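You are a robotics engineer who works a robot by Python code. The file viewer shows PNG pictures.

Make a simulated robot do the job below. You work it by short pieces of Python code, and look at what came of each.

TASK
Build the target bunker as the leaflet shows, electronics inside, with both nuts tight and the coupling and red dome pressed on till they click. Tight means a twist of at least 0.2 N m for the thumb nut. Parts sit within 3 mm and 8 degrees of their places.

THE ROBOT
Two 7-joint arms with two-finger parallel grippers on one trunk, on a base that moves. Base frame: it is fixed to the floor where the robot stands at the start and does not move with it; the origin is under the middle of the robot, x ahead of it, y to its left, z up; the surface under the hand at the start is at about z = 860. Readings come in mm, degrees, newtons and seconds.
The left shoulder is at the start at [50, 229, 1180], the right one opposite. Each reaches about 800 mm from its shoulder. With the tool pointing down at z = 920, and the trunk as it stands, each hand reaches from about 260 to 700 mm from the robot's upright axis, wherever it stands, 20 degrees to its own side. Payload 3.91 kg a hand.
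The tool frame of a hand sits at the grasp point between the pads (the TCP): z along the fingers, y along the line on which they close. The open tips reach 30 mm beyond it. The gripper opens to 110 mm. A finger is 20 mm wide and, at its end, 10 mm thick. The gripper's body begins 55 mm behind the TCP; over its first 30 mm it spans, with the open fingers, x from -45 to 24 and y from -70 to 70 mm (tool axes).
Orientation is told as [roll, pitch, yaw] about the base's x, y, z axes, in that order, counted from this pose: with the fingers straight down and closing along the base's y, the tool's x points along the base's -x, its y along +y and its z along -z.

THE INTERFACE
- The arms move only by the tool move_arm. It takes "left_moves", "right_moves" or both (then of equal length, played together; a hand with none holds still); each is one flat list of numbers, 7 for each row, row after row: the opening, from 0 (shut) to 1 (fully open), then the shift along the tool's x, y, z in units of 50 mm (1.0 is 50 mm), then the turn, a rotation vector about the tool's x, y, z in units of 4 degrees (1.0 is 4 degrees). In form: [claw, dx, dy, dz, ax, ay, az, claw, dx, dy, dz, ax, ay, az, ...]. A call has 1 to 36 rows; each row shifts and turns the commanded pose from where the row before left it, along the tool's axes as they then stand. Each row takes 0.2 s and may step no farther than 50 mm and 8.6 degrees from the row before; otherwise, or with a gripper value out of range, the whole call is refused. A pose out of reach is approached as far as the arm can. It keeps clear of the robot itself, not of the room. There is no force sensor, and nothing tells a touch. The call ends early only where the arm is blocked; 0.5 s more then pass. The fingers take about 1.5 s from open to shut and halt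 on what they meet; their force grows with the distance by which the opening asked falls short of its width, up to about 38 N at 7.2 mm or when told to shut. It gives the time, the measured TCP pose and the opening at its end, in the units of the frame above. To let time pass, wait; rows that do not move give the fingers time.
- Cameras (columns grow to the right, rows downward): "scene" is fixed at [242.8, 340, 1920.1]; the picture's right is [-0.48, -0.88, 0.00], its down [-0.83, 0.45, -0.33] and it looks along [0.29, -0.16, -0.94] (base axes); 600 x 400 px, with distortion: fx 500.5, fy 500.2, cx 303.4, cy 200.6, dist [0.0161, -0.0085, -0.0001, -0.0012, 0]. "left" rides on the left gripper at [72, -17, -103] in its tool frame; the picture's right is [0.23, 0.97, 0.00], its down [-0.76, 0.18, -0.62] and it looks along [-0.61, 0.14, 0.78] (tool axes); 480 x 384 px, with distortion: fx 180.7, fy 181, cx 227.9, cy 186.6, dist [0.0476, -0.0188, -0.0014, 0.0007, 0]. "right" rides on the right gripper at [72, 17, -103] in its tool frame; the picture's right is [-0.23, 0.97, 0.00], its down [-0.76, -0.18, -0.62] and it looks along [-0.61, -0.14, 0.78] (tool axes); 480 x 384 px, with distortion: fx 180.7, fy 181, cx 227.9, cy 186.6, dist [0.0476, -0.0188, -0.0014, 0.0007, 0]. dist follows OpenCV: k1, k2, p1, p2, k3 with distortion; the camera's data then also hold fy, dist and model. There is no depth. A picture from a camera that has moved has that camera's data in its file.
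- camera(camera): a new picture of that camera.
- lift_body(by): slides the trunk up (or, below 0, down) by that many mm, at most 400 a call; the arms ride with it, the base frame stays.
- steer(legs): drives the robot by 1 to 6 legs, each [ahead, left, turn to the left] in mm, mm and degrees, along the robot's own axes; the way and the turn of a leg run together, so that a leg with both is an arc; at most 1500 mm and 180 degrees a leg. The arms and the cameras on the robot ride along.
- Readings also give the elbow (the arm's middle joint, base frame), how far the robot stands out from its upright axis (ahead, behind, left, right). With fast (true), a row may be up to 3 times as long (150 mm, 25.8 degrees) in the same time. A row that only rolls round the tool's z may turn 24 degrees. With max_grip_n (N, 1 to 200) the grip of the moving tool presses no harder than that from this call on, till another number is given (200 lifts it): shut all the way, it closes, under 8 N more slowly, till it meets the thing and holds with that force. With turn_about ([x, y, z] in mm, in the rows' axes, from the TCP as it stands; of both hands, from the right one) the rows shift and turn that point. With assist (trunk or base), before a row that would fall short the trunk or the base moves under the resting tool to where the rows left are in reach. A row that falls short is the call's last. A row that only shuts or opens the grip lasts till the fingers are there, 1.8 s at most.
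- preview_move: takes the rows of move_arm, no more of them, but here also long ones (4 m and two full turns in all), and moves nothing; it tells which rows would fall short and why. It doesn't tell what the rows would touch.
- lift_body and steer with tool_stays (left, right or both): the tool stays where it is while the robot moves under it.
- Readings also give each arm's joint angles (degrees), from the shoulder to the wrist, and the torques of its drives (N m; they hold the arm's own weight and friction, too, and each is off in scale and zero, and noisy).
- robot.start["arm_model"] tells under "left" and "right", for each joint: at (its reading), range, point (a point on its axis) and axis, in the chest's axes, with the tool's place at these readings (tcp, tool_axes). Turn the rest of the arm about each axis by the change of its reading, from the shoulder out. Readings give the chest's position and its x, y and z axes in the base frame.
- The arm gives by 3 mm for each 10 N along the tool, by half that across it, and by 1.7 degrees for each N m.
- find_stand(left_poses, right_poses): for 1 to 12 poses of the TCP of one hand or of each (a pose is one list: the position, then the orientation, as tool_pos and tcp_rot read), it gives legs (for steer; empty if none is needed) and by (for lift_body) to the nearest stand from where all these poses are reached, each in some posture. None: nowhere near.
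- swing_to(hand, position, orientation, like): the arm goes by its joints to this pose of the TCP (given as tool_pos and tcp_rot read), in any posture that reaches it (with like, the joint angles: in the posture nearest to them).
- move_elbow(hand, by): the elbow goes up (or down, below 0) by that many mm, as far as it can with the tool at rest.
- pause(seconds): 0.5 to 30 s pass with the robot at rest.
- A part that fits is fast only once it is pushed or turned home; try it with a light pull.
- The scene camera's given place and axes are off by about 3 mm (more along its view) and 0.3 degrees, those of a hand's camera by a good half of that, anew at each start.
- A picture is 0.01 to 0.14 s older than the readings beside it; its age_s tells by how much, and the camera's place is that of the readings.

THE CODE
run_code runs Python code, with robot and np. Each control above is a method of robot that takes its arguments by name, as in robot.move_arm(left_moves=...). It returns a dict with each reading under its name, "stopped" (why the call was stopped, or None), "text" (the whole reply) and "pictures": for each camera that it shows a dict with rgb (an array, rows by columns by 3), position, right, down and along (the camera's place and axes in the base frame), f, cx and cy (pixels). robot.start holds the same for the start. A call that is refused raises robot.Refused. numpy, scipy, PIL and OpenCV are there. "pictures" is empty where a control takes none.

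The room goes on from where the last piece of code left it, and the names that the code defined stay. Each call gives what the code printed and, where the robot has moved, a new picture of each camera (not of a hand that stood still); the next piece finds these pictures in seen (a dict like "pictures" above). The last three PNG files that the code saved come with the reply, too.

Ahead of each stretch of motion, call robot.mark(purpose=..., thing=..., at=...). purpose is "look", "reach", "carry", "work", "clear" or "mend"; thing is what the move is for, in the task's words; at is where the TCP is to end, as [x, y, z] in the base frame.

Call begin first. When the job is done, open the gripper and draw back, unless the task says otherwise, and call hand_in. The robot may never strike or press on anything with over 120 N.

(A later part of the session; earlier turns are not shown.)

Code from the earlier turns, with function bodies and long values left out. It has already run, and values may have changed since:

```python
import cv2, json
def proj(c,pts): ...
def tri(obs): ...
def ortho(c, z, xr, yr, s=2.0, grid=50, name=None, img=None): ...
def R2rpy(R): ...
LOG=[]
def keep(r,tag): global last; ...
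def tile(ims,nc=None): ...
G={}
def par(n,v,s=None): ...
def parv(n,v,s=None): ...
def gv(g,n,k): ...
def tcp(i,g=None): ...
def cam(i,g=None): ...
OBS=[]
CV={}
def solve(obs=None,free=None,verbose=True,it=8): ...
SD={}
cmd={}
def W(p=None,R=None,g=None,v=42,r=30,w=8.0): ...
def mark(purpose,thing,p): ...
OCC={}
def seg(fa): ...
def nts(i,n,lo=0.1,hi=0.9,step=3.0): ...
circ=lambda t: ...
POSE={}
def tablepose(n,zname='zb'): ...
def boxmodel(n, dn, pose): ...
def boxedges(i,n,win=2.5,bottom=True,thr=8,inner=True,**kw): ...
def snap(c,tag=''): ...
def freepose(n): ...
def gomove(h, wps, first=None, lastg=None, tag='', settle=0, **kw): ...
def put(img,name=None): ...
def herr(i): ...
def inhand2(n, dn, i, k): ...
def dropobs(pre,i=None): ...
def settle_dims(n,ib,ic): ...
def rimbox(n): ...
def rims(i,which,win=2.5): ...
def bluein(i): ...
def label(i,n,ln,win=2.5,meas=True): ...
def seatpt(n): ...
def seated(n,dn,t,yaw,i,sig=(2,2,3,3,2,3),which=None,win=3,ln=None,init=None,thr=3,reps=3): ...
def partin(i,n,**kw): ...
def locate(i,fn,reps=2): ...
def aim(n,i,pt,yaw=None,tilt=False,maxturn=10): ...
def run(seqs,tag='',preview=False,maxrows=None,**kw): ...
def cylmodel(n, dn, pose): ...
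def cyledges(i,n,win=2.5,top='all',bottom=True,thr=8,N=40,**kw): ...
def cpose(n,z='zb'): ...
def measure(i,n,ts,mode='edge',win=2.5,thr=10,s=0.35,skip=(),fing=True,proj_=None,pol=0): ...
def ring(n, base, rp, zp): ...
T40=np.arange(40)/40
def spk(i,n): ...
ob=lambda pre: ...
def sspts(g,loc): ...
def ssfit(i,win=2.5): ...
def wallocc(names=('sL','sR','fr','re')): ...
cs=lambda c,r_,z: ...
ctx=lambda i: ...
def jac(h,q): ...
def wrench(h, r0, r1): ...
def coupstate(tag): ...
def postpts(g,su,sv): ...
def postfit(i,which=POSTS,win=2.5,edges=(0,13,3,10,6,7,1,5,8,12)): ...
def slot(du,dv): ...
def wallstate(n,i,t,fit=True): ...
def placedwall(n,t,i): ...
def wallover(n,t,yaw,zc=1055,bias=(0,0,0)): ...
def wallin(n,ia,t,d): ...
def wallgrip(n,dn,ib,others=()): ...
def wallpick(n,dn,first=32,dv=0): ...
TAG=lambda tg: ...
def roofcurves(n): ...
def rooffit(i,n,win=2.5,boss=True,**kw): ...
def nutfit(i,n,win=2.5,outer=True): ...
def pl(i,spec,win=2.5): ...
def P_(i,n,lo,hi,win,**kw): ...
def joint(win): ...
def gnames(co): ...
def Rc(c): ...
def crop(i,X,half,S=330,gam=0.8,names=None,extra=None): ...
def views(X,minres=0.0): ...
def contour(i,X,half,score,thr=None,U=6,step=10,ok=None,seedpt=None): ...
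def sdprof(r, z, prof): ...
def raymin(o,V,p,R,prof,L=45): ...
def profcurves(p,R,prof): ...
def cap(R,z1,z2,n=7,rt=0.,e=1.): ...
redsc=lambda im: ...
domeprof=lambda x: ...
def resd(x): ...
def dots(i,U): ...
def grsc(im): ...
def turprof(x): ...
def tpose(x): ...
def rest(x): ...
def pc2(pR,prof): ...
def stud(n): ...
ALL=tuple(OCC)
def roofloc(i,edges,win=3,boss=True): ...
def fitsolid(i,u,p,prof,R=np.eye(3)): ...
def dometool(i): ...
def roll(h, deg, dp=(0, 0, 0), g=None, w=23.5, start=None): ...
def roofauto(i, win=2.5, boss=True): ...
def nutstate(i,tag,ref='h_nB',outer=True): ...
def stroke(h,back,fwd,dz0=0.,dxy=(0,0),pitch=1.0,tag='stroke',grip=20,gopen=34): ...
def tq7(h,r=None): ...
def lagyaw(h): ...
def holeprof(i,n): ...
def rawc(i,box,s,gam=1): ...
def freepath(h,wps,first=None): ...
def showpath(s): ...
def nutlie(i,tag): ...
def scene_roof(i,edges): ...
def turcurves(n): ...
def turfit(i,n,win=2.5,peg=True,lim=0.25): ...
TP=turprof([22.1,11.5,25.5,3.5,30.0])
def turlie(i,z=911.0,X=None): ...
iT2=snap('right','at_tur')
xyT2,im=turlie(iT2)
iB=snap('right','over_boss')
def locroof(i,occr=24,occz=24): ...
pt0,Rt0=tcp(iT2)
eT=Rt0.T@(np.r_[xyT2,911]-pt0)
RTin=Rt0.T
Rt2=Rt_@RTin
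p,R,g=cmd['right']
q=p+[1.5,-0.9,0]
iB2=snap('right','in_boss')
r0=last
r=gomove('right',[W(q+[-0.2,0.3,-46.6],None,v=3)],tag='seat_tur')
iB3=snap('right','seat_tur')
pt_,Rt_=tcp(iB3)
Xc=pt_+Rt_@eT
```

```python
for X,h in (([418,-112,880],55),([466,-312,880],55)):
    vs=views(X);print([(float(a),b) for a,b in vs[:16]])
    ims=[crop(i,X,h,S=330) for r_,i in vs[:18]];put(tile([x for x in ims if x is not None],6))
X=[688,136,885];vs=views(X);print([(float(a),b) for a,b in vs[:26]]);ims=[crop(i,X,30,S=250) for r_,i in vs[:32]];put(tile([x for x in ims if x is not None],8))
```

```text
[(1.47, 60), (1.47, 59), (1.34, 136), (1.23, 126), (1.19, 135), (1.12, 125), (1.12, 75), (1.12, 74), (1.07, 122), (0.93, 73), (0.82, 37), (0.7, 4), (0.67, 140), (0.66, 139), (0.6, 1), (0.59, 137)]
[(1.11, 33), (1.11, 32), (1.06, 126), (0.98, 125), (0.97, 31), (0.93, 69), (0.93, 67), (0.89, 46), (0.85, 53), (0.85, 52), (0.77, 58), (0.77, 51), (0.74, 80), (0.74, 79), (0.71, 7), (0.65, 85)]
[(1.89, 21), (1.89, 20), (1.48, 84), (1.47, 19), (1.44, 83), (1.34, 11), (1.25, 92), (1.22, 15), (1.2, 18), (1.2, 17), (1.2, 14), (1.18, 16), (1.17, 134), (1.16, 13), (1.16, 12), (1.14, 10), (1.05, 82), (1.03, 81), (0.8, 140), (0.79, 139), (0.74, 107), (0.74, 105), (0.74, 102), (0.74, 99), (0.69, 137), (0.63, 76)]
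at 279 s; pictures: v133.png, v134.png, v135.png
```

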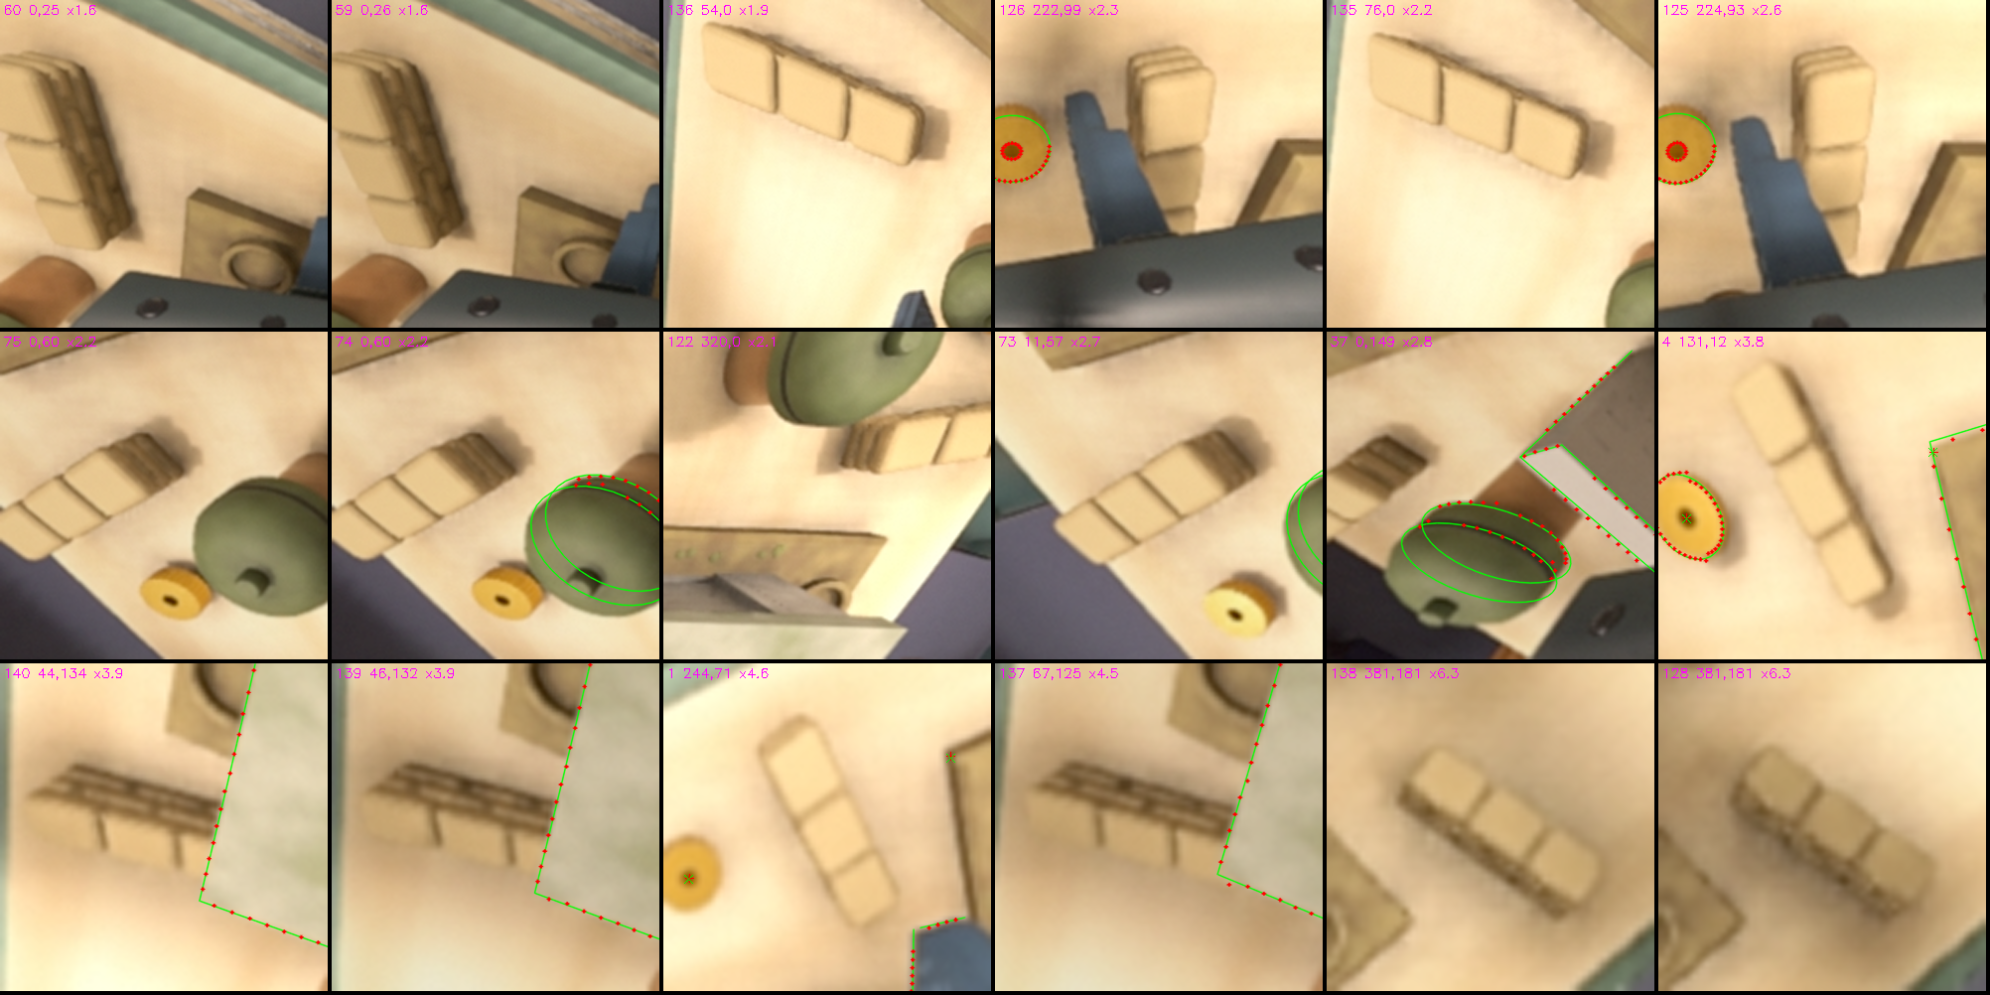

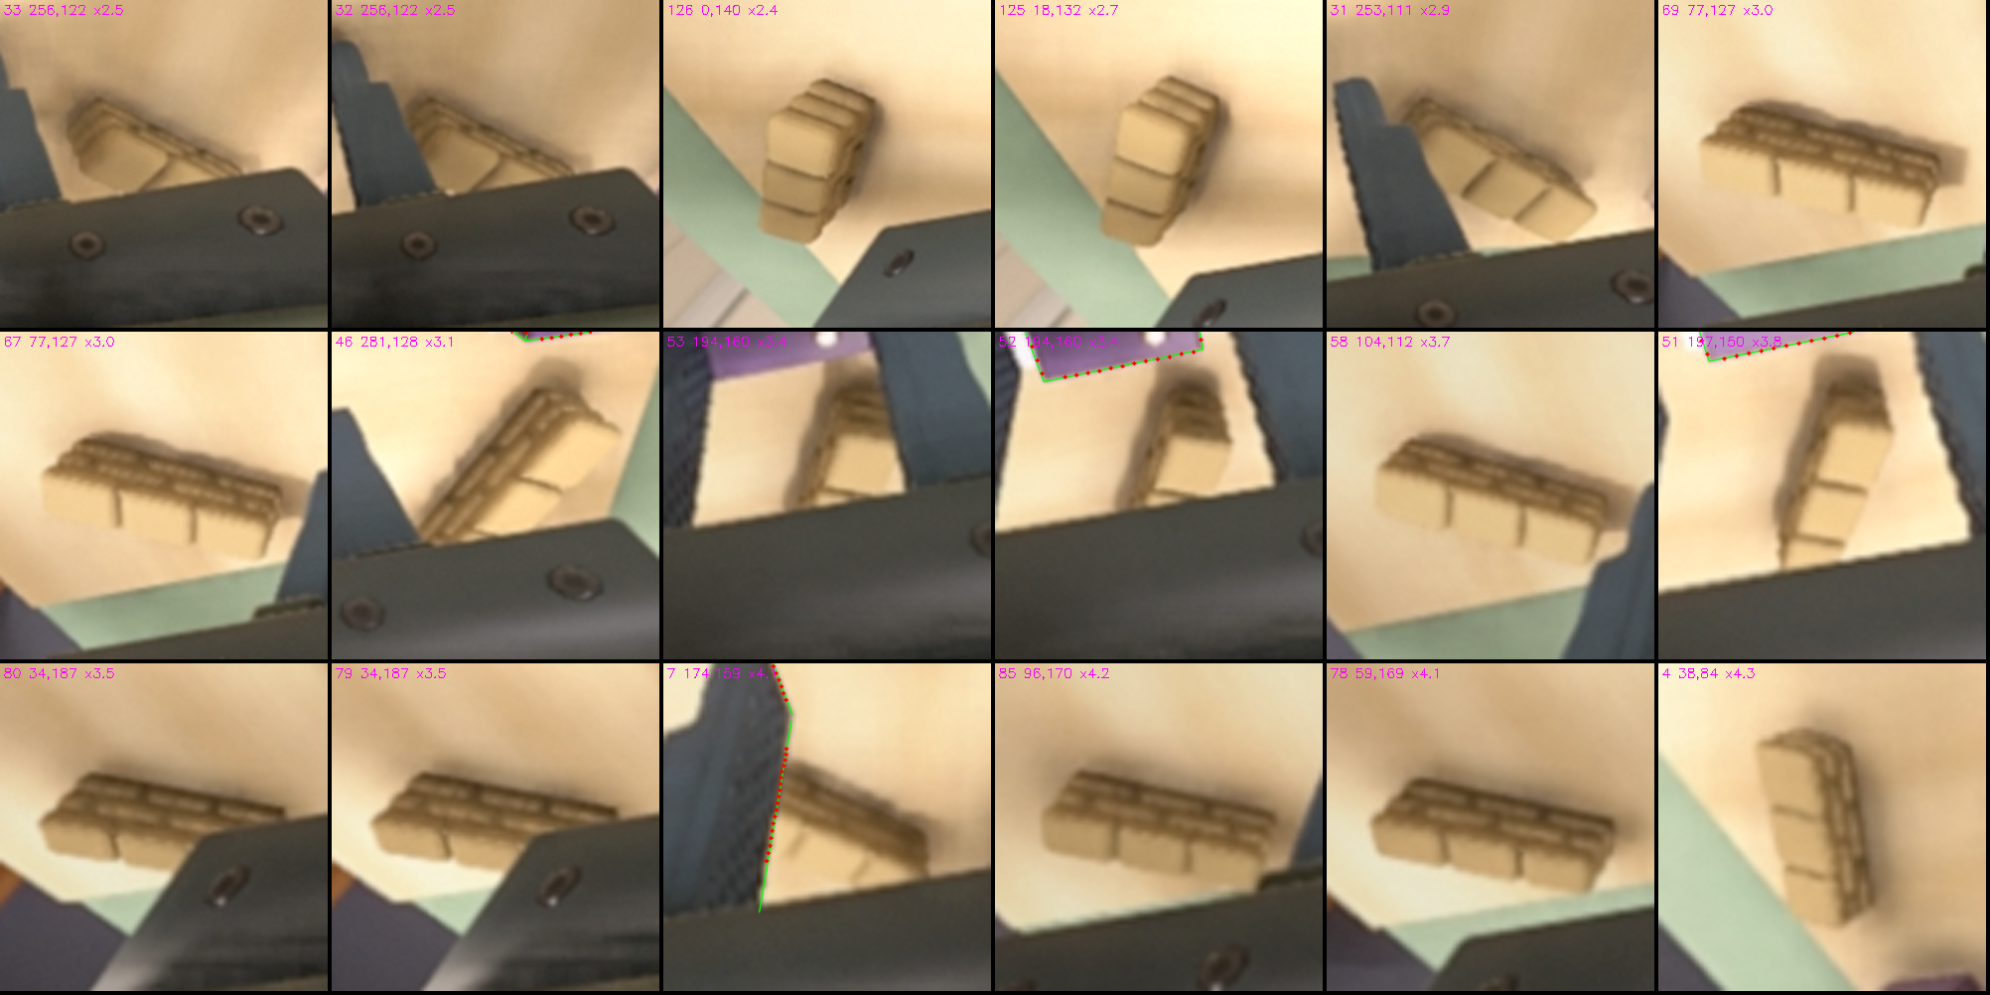

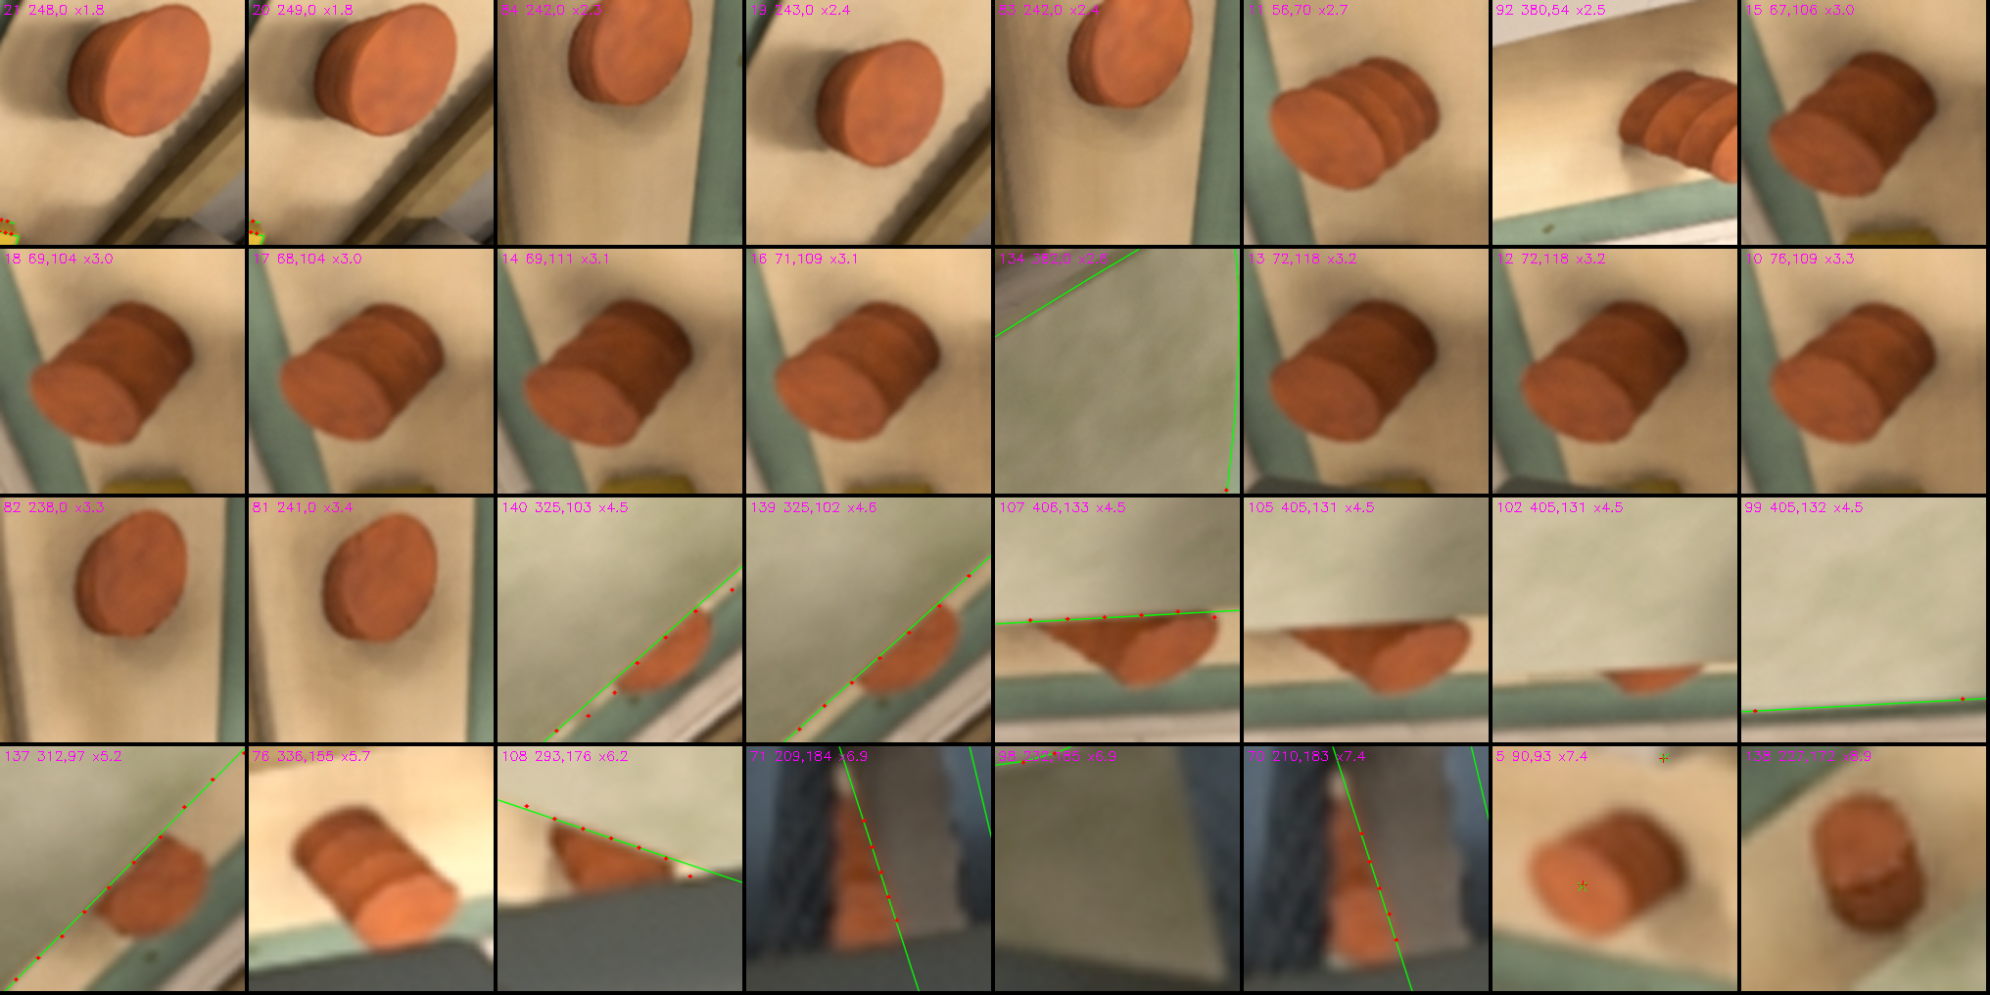

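```python
parv('d_bag',[20,72,25],[4,6,5]);parv('bg_',[24.0,24.5],[3,4])
def bagcurves(n):
    for k,sg in enumerate((1,-1)):
        CV[f'{n}S{k}']=seg(lambda g,i,sg=sg:(lambda p,R:np.array([[-g['d_bag0']/2,sg*g['bg_0']/2,g['bg_1']],[g['d_bag0']/2,sg*g['bg_0']/2,g['bg_1']]])@R.T+p)(*POSE[n][0](g,i)))
# seams by hand, for a first guess
def T2(i,x,y,x0,y0,s,cx,cy): return [(x-cx+.5)/s-.5+x0,(y-cy+.5)/s-.5+y0]
def sc(i,X,half,S=330):
    c=cam(i);uv=proj(c,X)[0];d=np.linalg.norm(np.array(X)-c['position']);h=int(np.ceil(half/d*c['f']*(1+((uv-[c['cx'],c['cy']])**2).sum()/c['f']**2)**0.75));return S/(2*h)
X1=[418,-112,880];X2=[466,-312,880]
a=tri([(cam(135),T2(135,1441,96,76,0,sc(135,X1,55),1326,0)),(cam(73),T2(73,1122,507,11,57,sc(73,X1,55),994,331)),(cam(4),T2(4,1790,457,131,12,sc(4,X1,55),1658,331))]);b=tri([(cam(135),T2(135,1513,124,76,0,sc(135,X1,55),1326,0)),(cam(73),T2(73,1162,485,11,57,sc(73,X1,55),994,331)),(cam(4),T2(4,1833,529,131,12,sc(4,X1,55),1658,331))]);print(a,b)
c=tri([(cam(125),T2(125,1138,174,18,132,sc(125,X2,55),994,0)),(cam(67),T2(67,118,508,77,127,sc(67,X2,55),0,331))]);d=tri([(cam(125),T2(125,1134,210,18,132,sc(125,X2,55),994,0)),(cam(67),T2(67,194,525,77,127,sc(67,X2,55),0,331))]);print(c,d)
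for n,(p_,q_) in (('bag1',(a[0],b[0])),('bag2',(c[0],d[0]))):
    m=(p_+q_)/2;v=q_-p_;parv('t_'+n,[m[0],m[1],np.degrees(np.arctan2(v[1],v[0]))-90],[3,3,5]);boxmodel(n+'T','d_bag',tablepose('t_'+n));bagcurves(n+'T');print(gv(G,'t_'+n,3),np.linalg.norm(v),m[2]-G['zb'])
B1=(135,136,125,73,4,59,140,110);B2=(125,126,67,58,46,85,4,110)
put(tile([crop(i,X1,55,S=480,names=[k for k in CV if k.startswith('bag1T')]) for i in B1]+[crop(i,X2,55,S=480,names=[k for k in CV if k.startswith('bag2T')]) for i in B2],4))
```

```text
(array([ 404.16197848, -114.59299867,  884.88689984]), [1.74, 3.48, 2.73]) (array([ 427.46994801, -108.98331539,  886.30550431]), [0.32, 1.65, 1.56])
(array([ 457.66768238, -306.37219348,  892.95333629]), [0.97, 0.97]) (array([ 477.25794744, -318.92166114,  891.54086152]), [0.22, 0.22])
[ 415.81596324 -111.78815703  -76.46761639] 24.015462286246347 18.37123776978717
[ 467.46281491 -312.64692731 -122.64350811] 23.307996673638062 25.022134598343655
at 279 s; pictures: v136.png
```

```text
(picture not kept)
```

```python
def bagfit(i,n,win=2.5):
    boxedges(i,n,win,bottom=True,thr=4,inner=False)
    for k in (0,1): measure(i,f'{n}S{k}',np.linspace(.25,.75,5),'line',win,4,skip=(n,),s=0.3)
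G['t_bag10']=417.0
for rep in range(3):
    for i in (135,136,125,73,4,59,110): bagfit(i,'bag1T',2.5 if rep<2 else 2)
    for i in (125,126,67,58,46,85,110): bagfit(i,'bag2T',2.5 if rep<2 else 2)
    solve(obs=ob('bag1T')+ob('bag2T'),free=['t_bag','d_bag','bg_'],verbose=False)
print(gv(G,'t_bag1',3).round(2),gv(G,'t_bag2',3).round(2),gv(G,'d_bag',3).round(2),gv(G,'bg_',2).round(2))
parv('t_bar',[688,135.5],[3,3]);parv('d_bar',[12,34],[2,3]);cylmodel('barT','d_bar',cpose('t_bar'))
for rep in range(3):
    for i in (20,19,83,11,15,10,81,76,92,110): cyledges(i,'barT',3 if rep==0 else 2.2)
    solve(obs=ob('barT'),free=['t_bar','d_bar'],verbose=False)
print(gv(G,'t_bar',2).round(2),gv(G,'d_bar',2).round(2))
put(tile([crop(i,X1,55,S=400) for i in (135,125,73,59)]+[crop(i,X2,55,S=400) for i in (125,67,46,110)]+[crop(i,[688,136,885],30,S=400) for i in (20,11,76,81)],4))
put(tile([ortho(cam(i),880.5,(405,470),(-60,210),7,10) for i in (4,70,127,130)],1))
put(tile([ortho(cam(i),880.5,(405,470),(-60,210),7,10) for i in (57,125,137,110)],1))
```

```text
[ 416.4  -111.79  -78.46] [ 466.99 -313.5  -123.46] [18.84 69.38 24.24] [24.02 24.32]
[688.19 135.27] [12.18 35.39]
at 279 s; pictures: v137.png, v138.png, v139.png
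```

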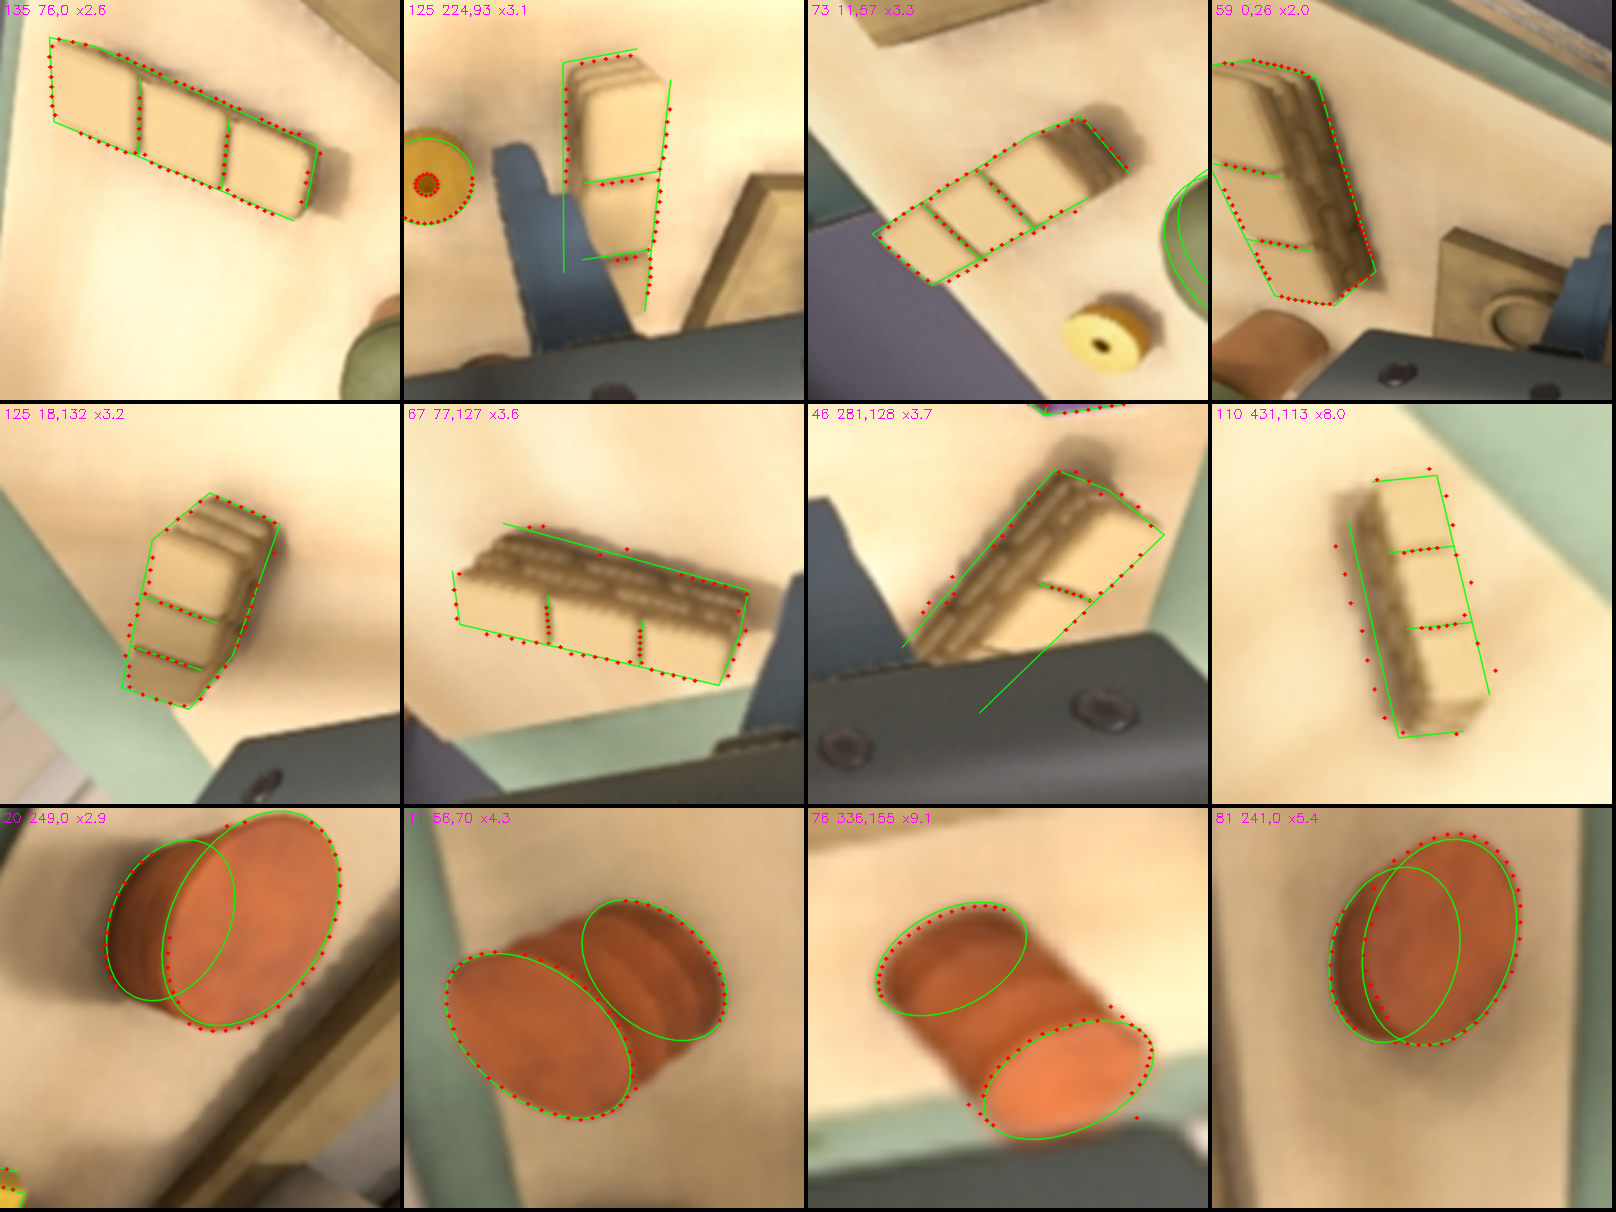

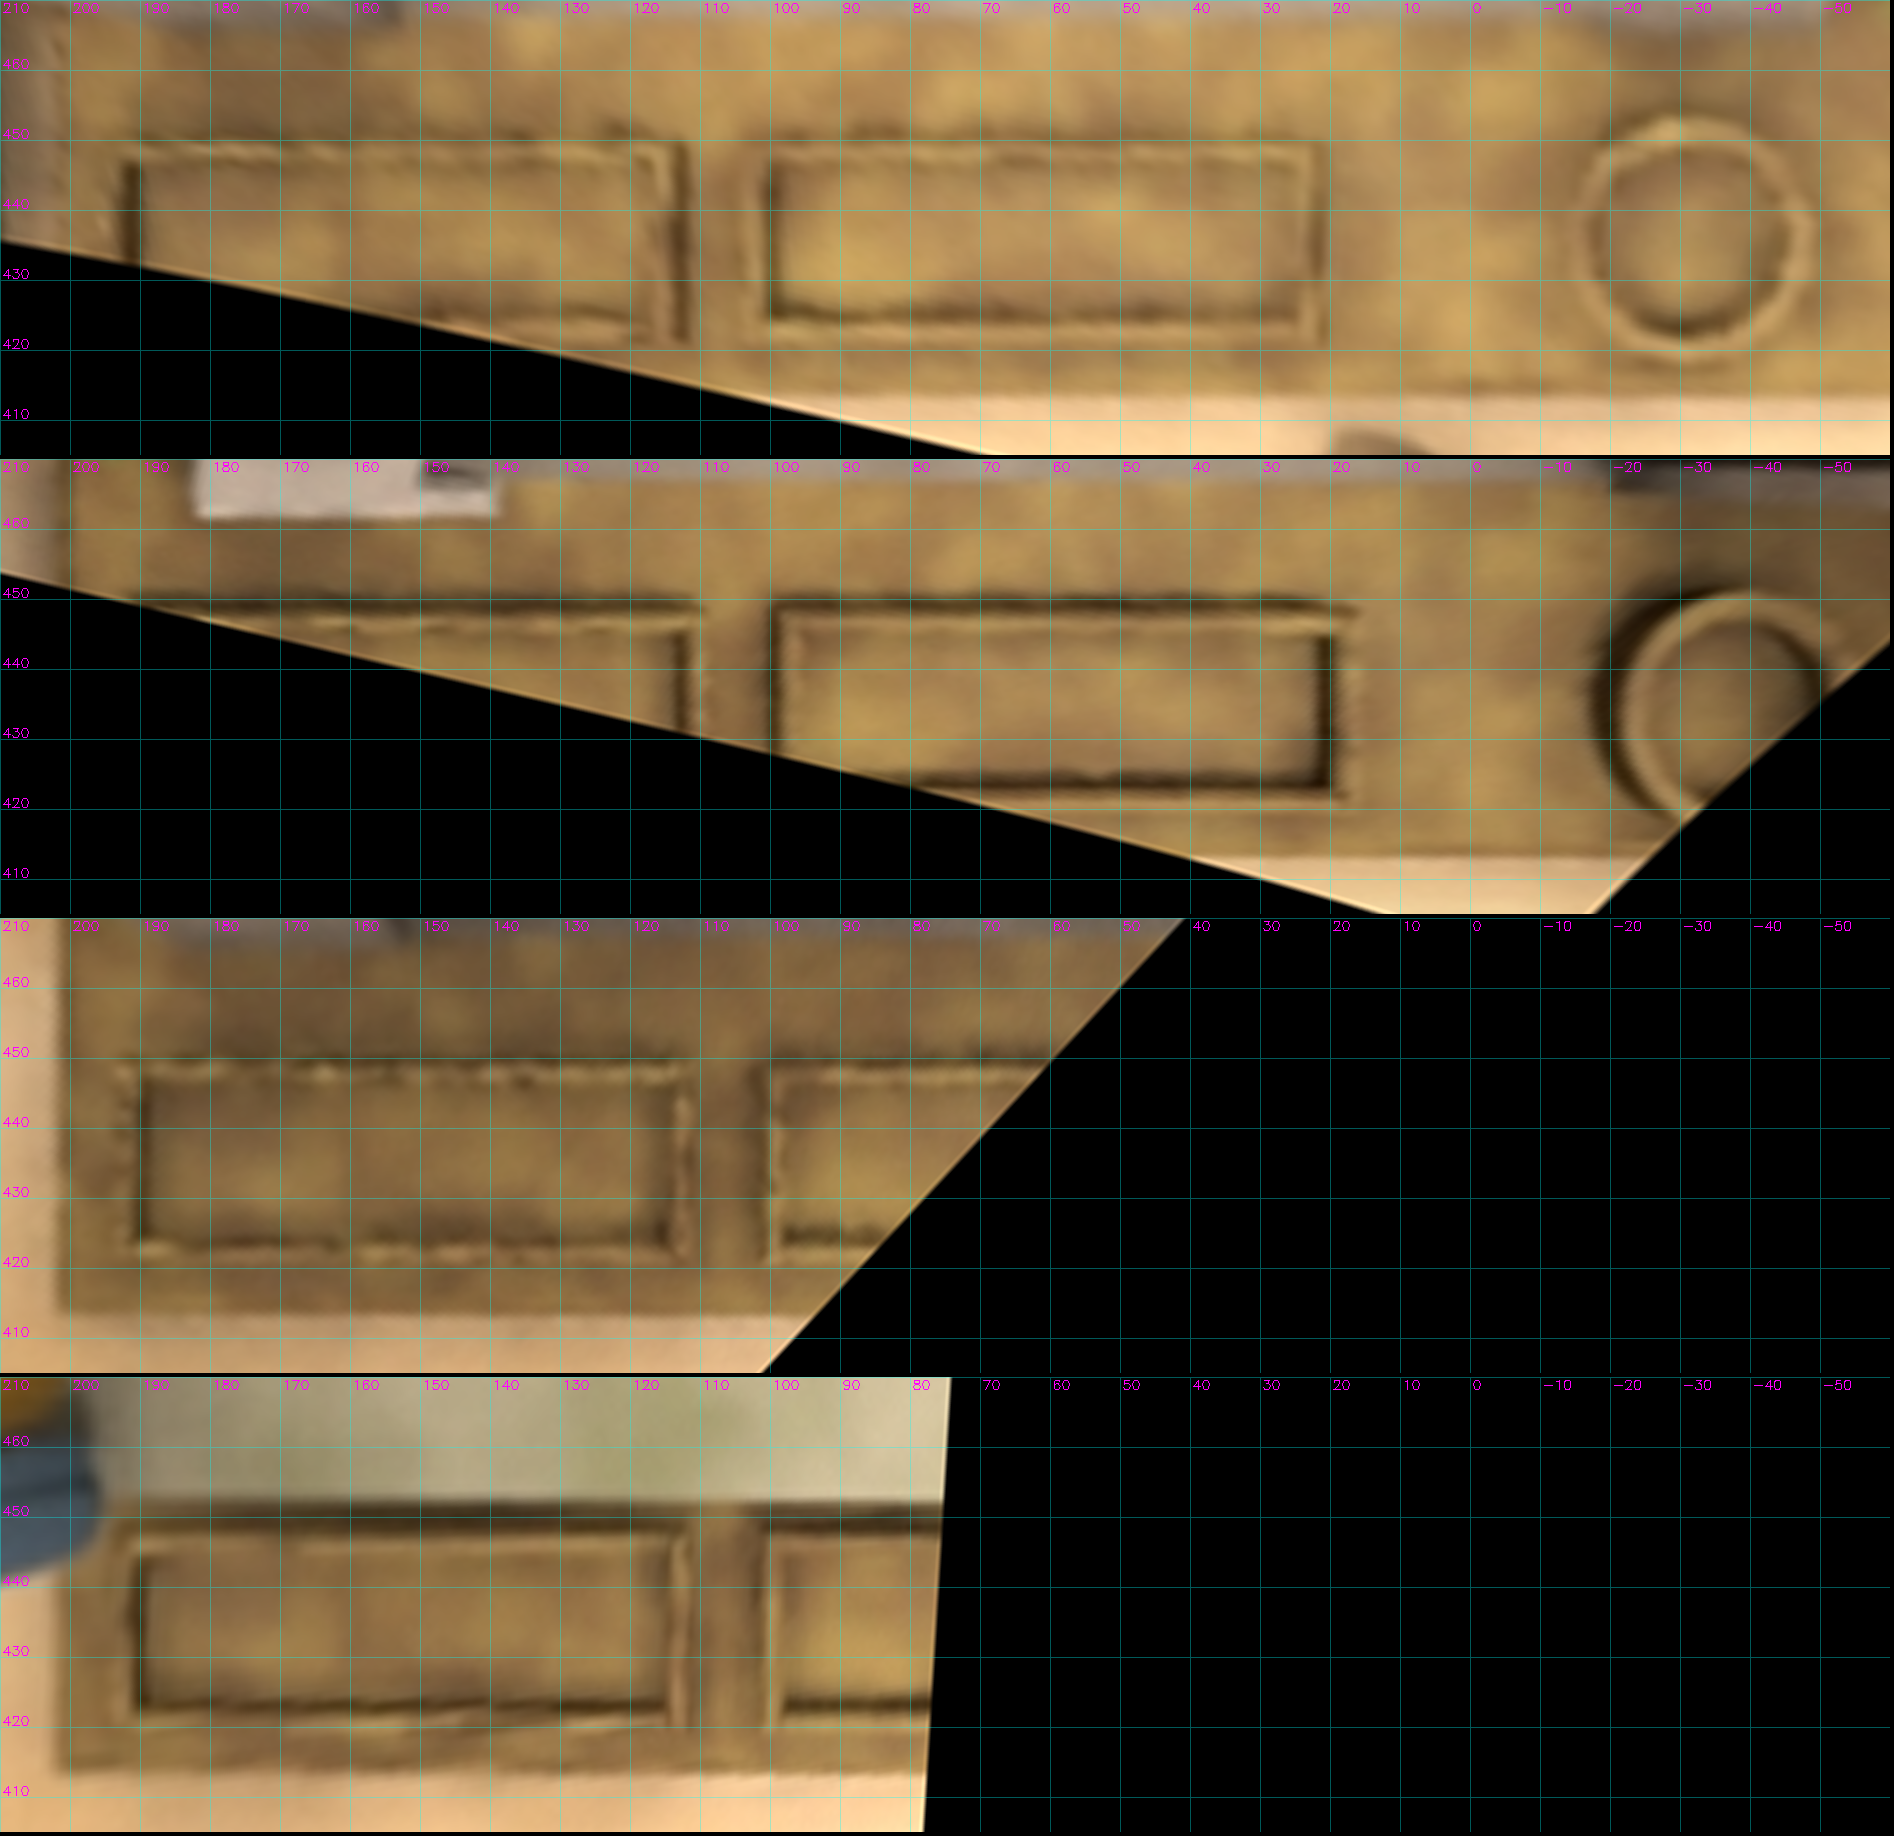

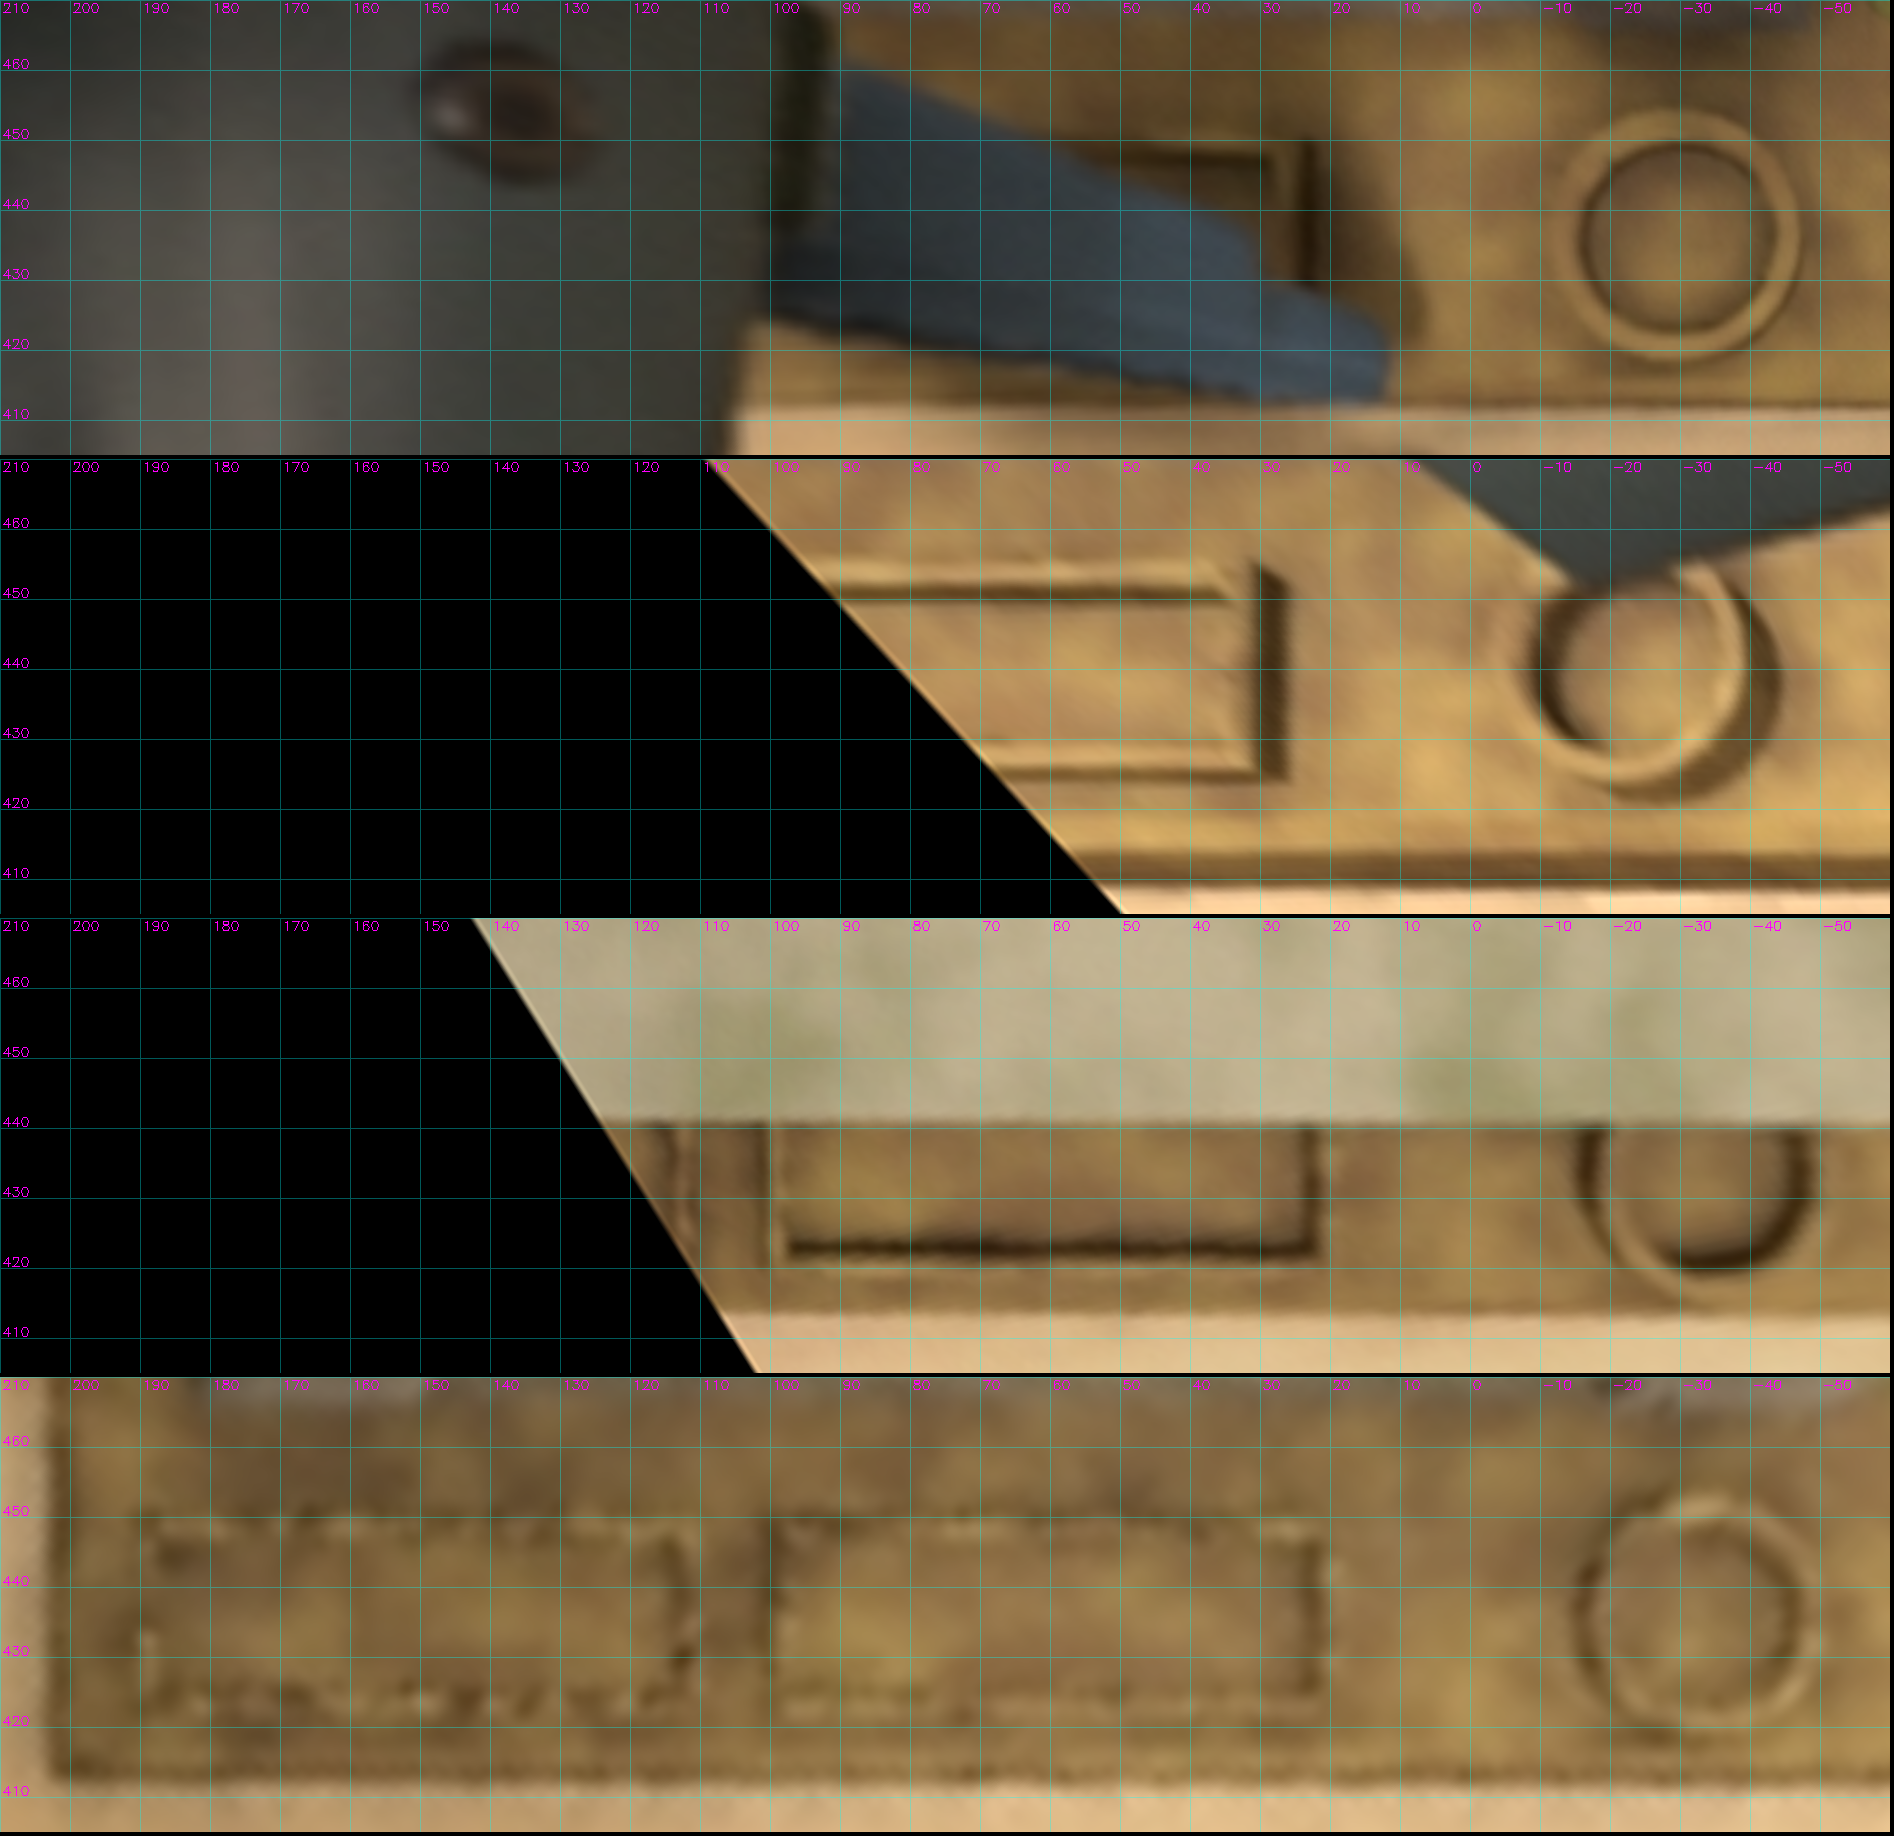

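```python
parv('k_1',[435.8,152.5,-0.25],[3,3,0.05]);parv('k_2',[435.4,62,-0.25],[3,3,0.05]);parv('k_r',[435.2,-30.5,15.5,886.5],[3,3,2,3]);parv('d_k',[25.3,77.8,0.001],[2,3,0.001]);par('kz',885.8,3)
boxmodel('sk1','d_k',tablepose('k_1','kz'));boxmodel('sk2','d_k',tablepose('k_2','kz'))
CV['skr']=lambda g,t,i:circ(np.asarray(t))*g['k_r2']+[g['k_r0'],g['k_r1'],g['k_r3']]
OCC['roof_in']=([550.2,67.9,949],-0.15,[90.3,120.6,5.5],104,10**6)
def sockfit(i,which=('sk1','sk2','skr'),win=2.2,skip=(),thr=2.5):
    for n in which:
        if n=='skr': measure(i,n,T40,'line',win,thr,pol=1,s=0.4,skip=skip)
        else:
            for k in range(4): measure(i,f'{n}_t{k}',nts(i,f'{n}_t{k}',.12,.88,4),'line',win,thr,pol=1,s=0.4,skip=skip)
SI=(4,70,71,127,129,130,131,57,125,126,137,140,110,88)
for rep in range(3):
    for i in SI: sockfit(i,win=2.5 if rep==0 else 1.8)
    solve(obs=ob('sk'),free=['k_','d_k','kz'],verbose=False)
print(gv(G,'k_1',3).round(2),gv(G,'k_2',3).round(2),gv(G,'k_r',4).round(2),gv(G,'d_k',2).round(2),G['kz'])
def orth2(i,z,names,ur=(410,462),vr=(-60,210),s=7):
    im=ortho(cam(i),z,ur,vr,s,0);im=(255*(im/255.)**0.8).astype(np.uint8)
    for n in names:
        X=CV[n](G,np.linspace(0,1,40),i);q=np.c_[(vr[1]-X[:,1])*s,(ur[1]-X[:,0])*s];cv2.polylines(im,[(q*16).astype(np.int32)],False,(0,255,255),1,cv2.LINE_AA,4)
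    return im
SK=[f'sk{a}_t{k}' for a in (1,2) for k in range(4)]+['skr']
put(tile([orth2(i,G['kz'],SK) for i in (4,70,130,57,125)],1))
```

```text
[ 4.3454e+02  1.5115e+02 -2.2000e-01] [ 4.348e+02  6.103e+01 -1.800e-01] [434.92 -30.83  15.05 889.3 ] [25.   77.28] 887.6888036862741
at 279 s; pictures: v140.png
```

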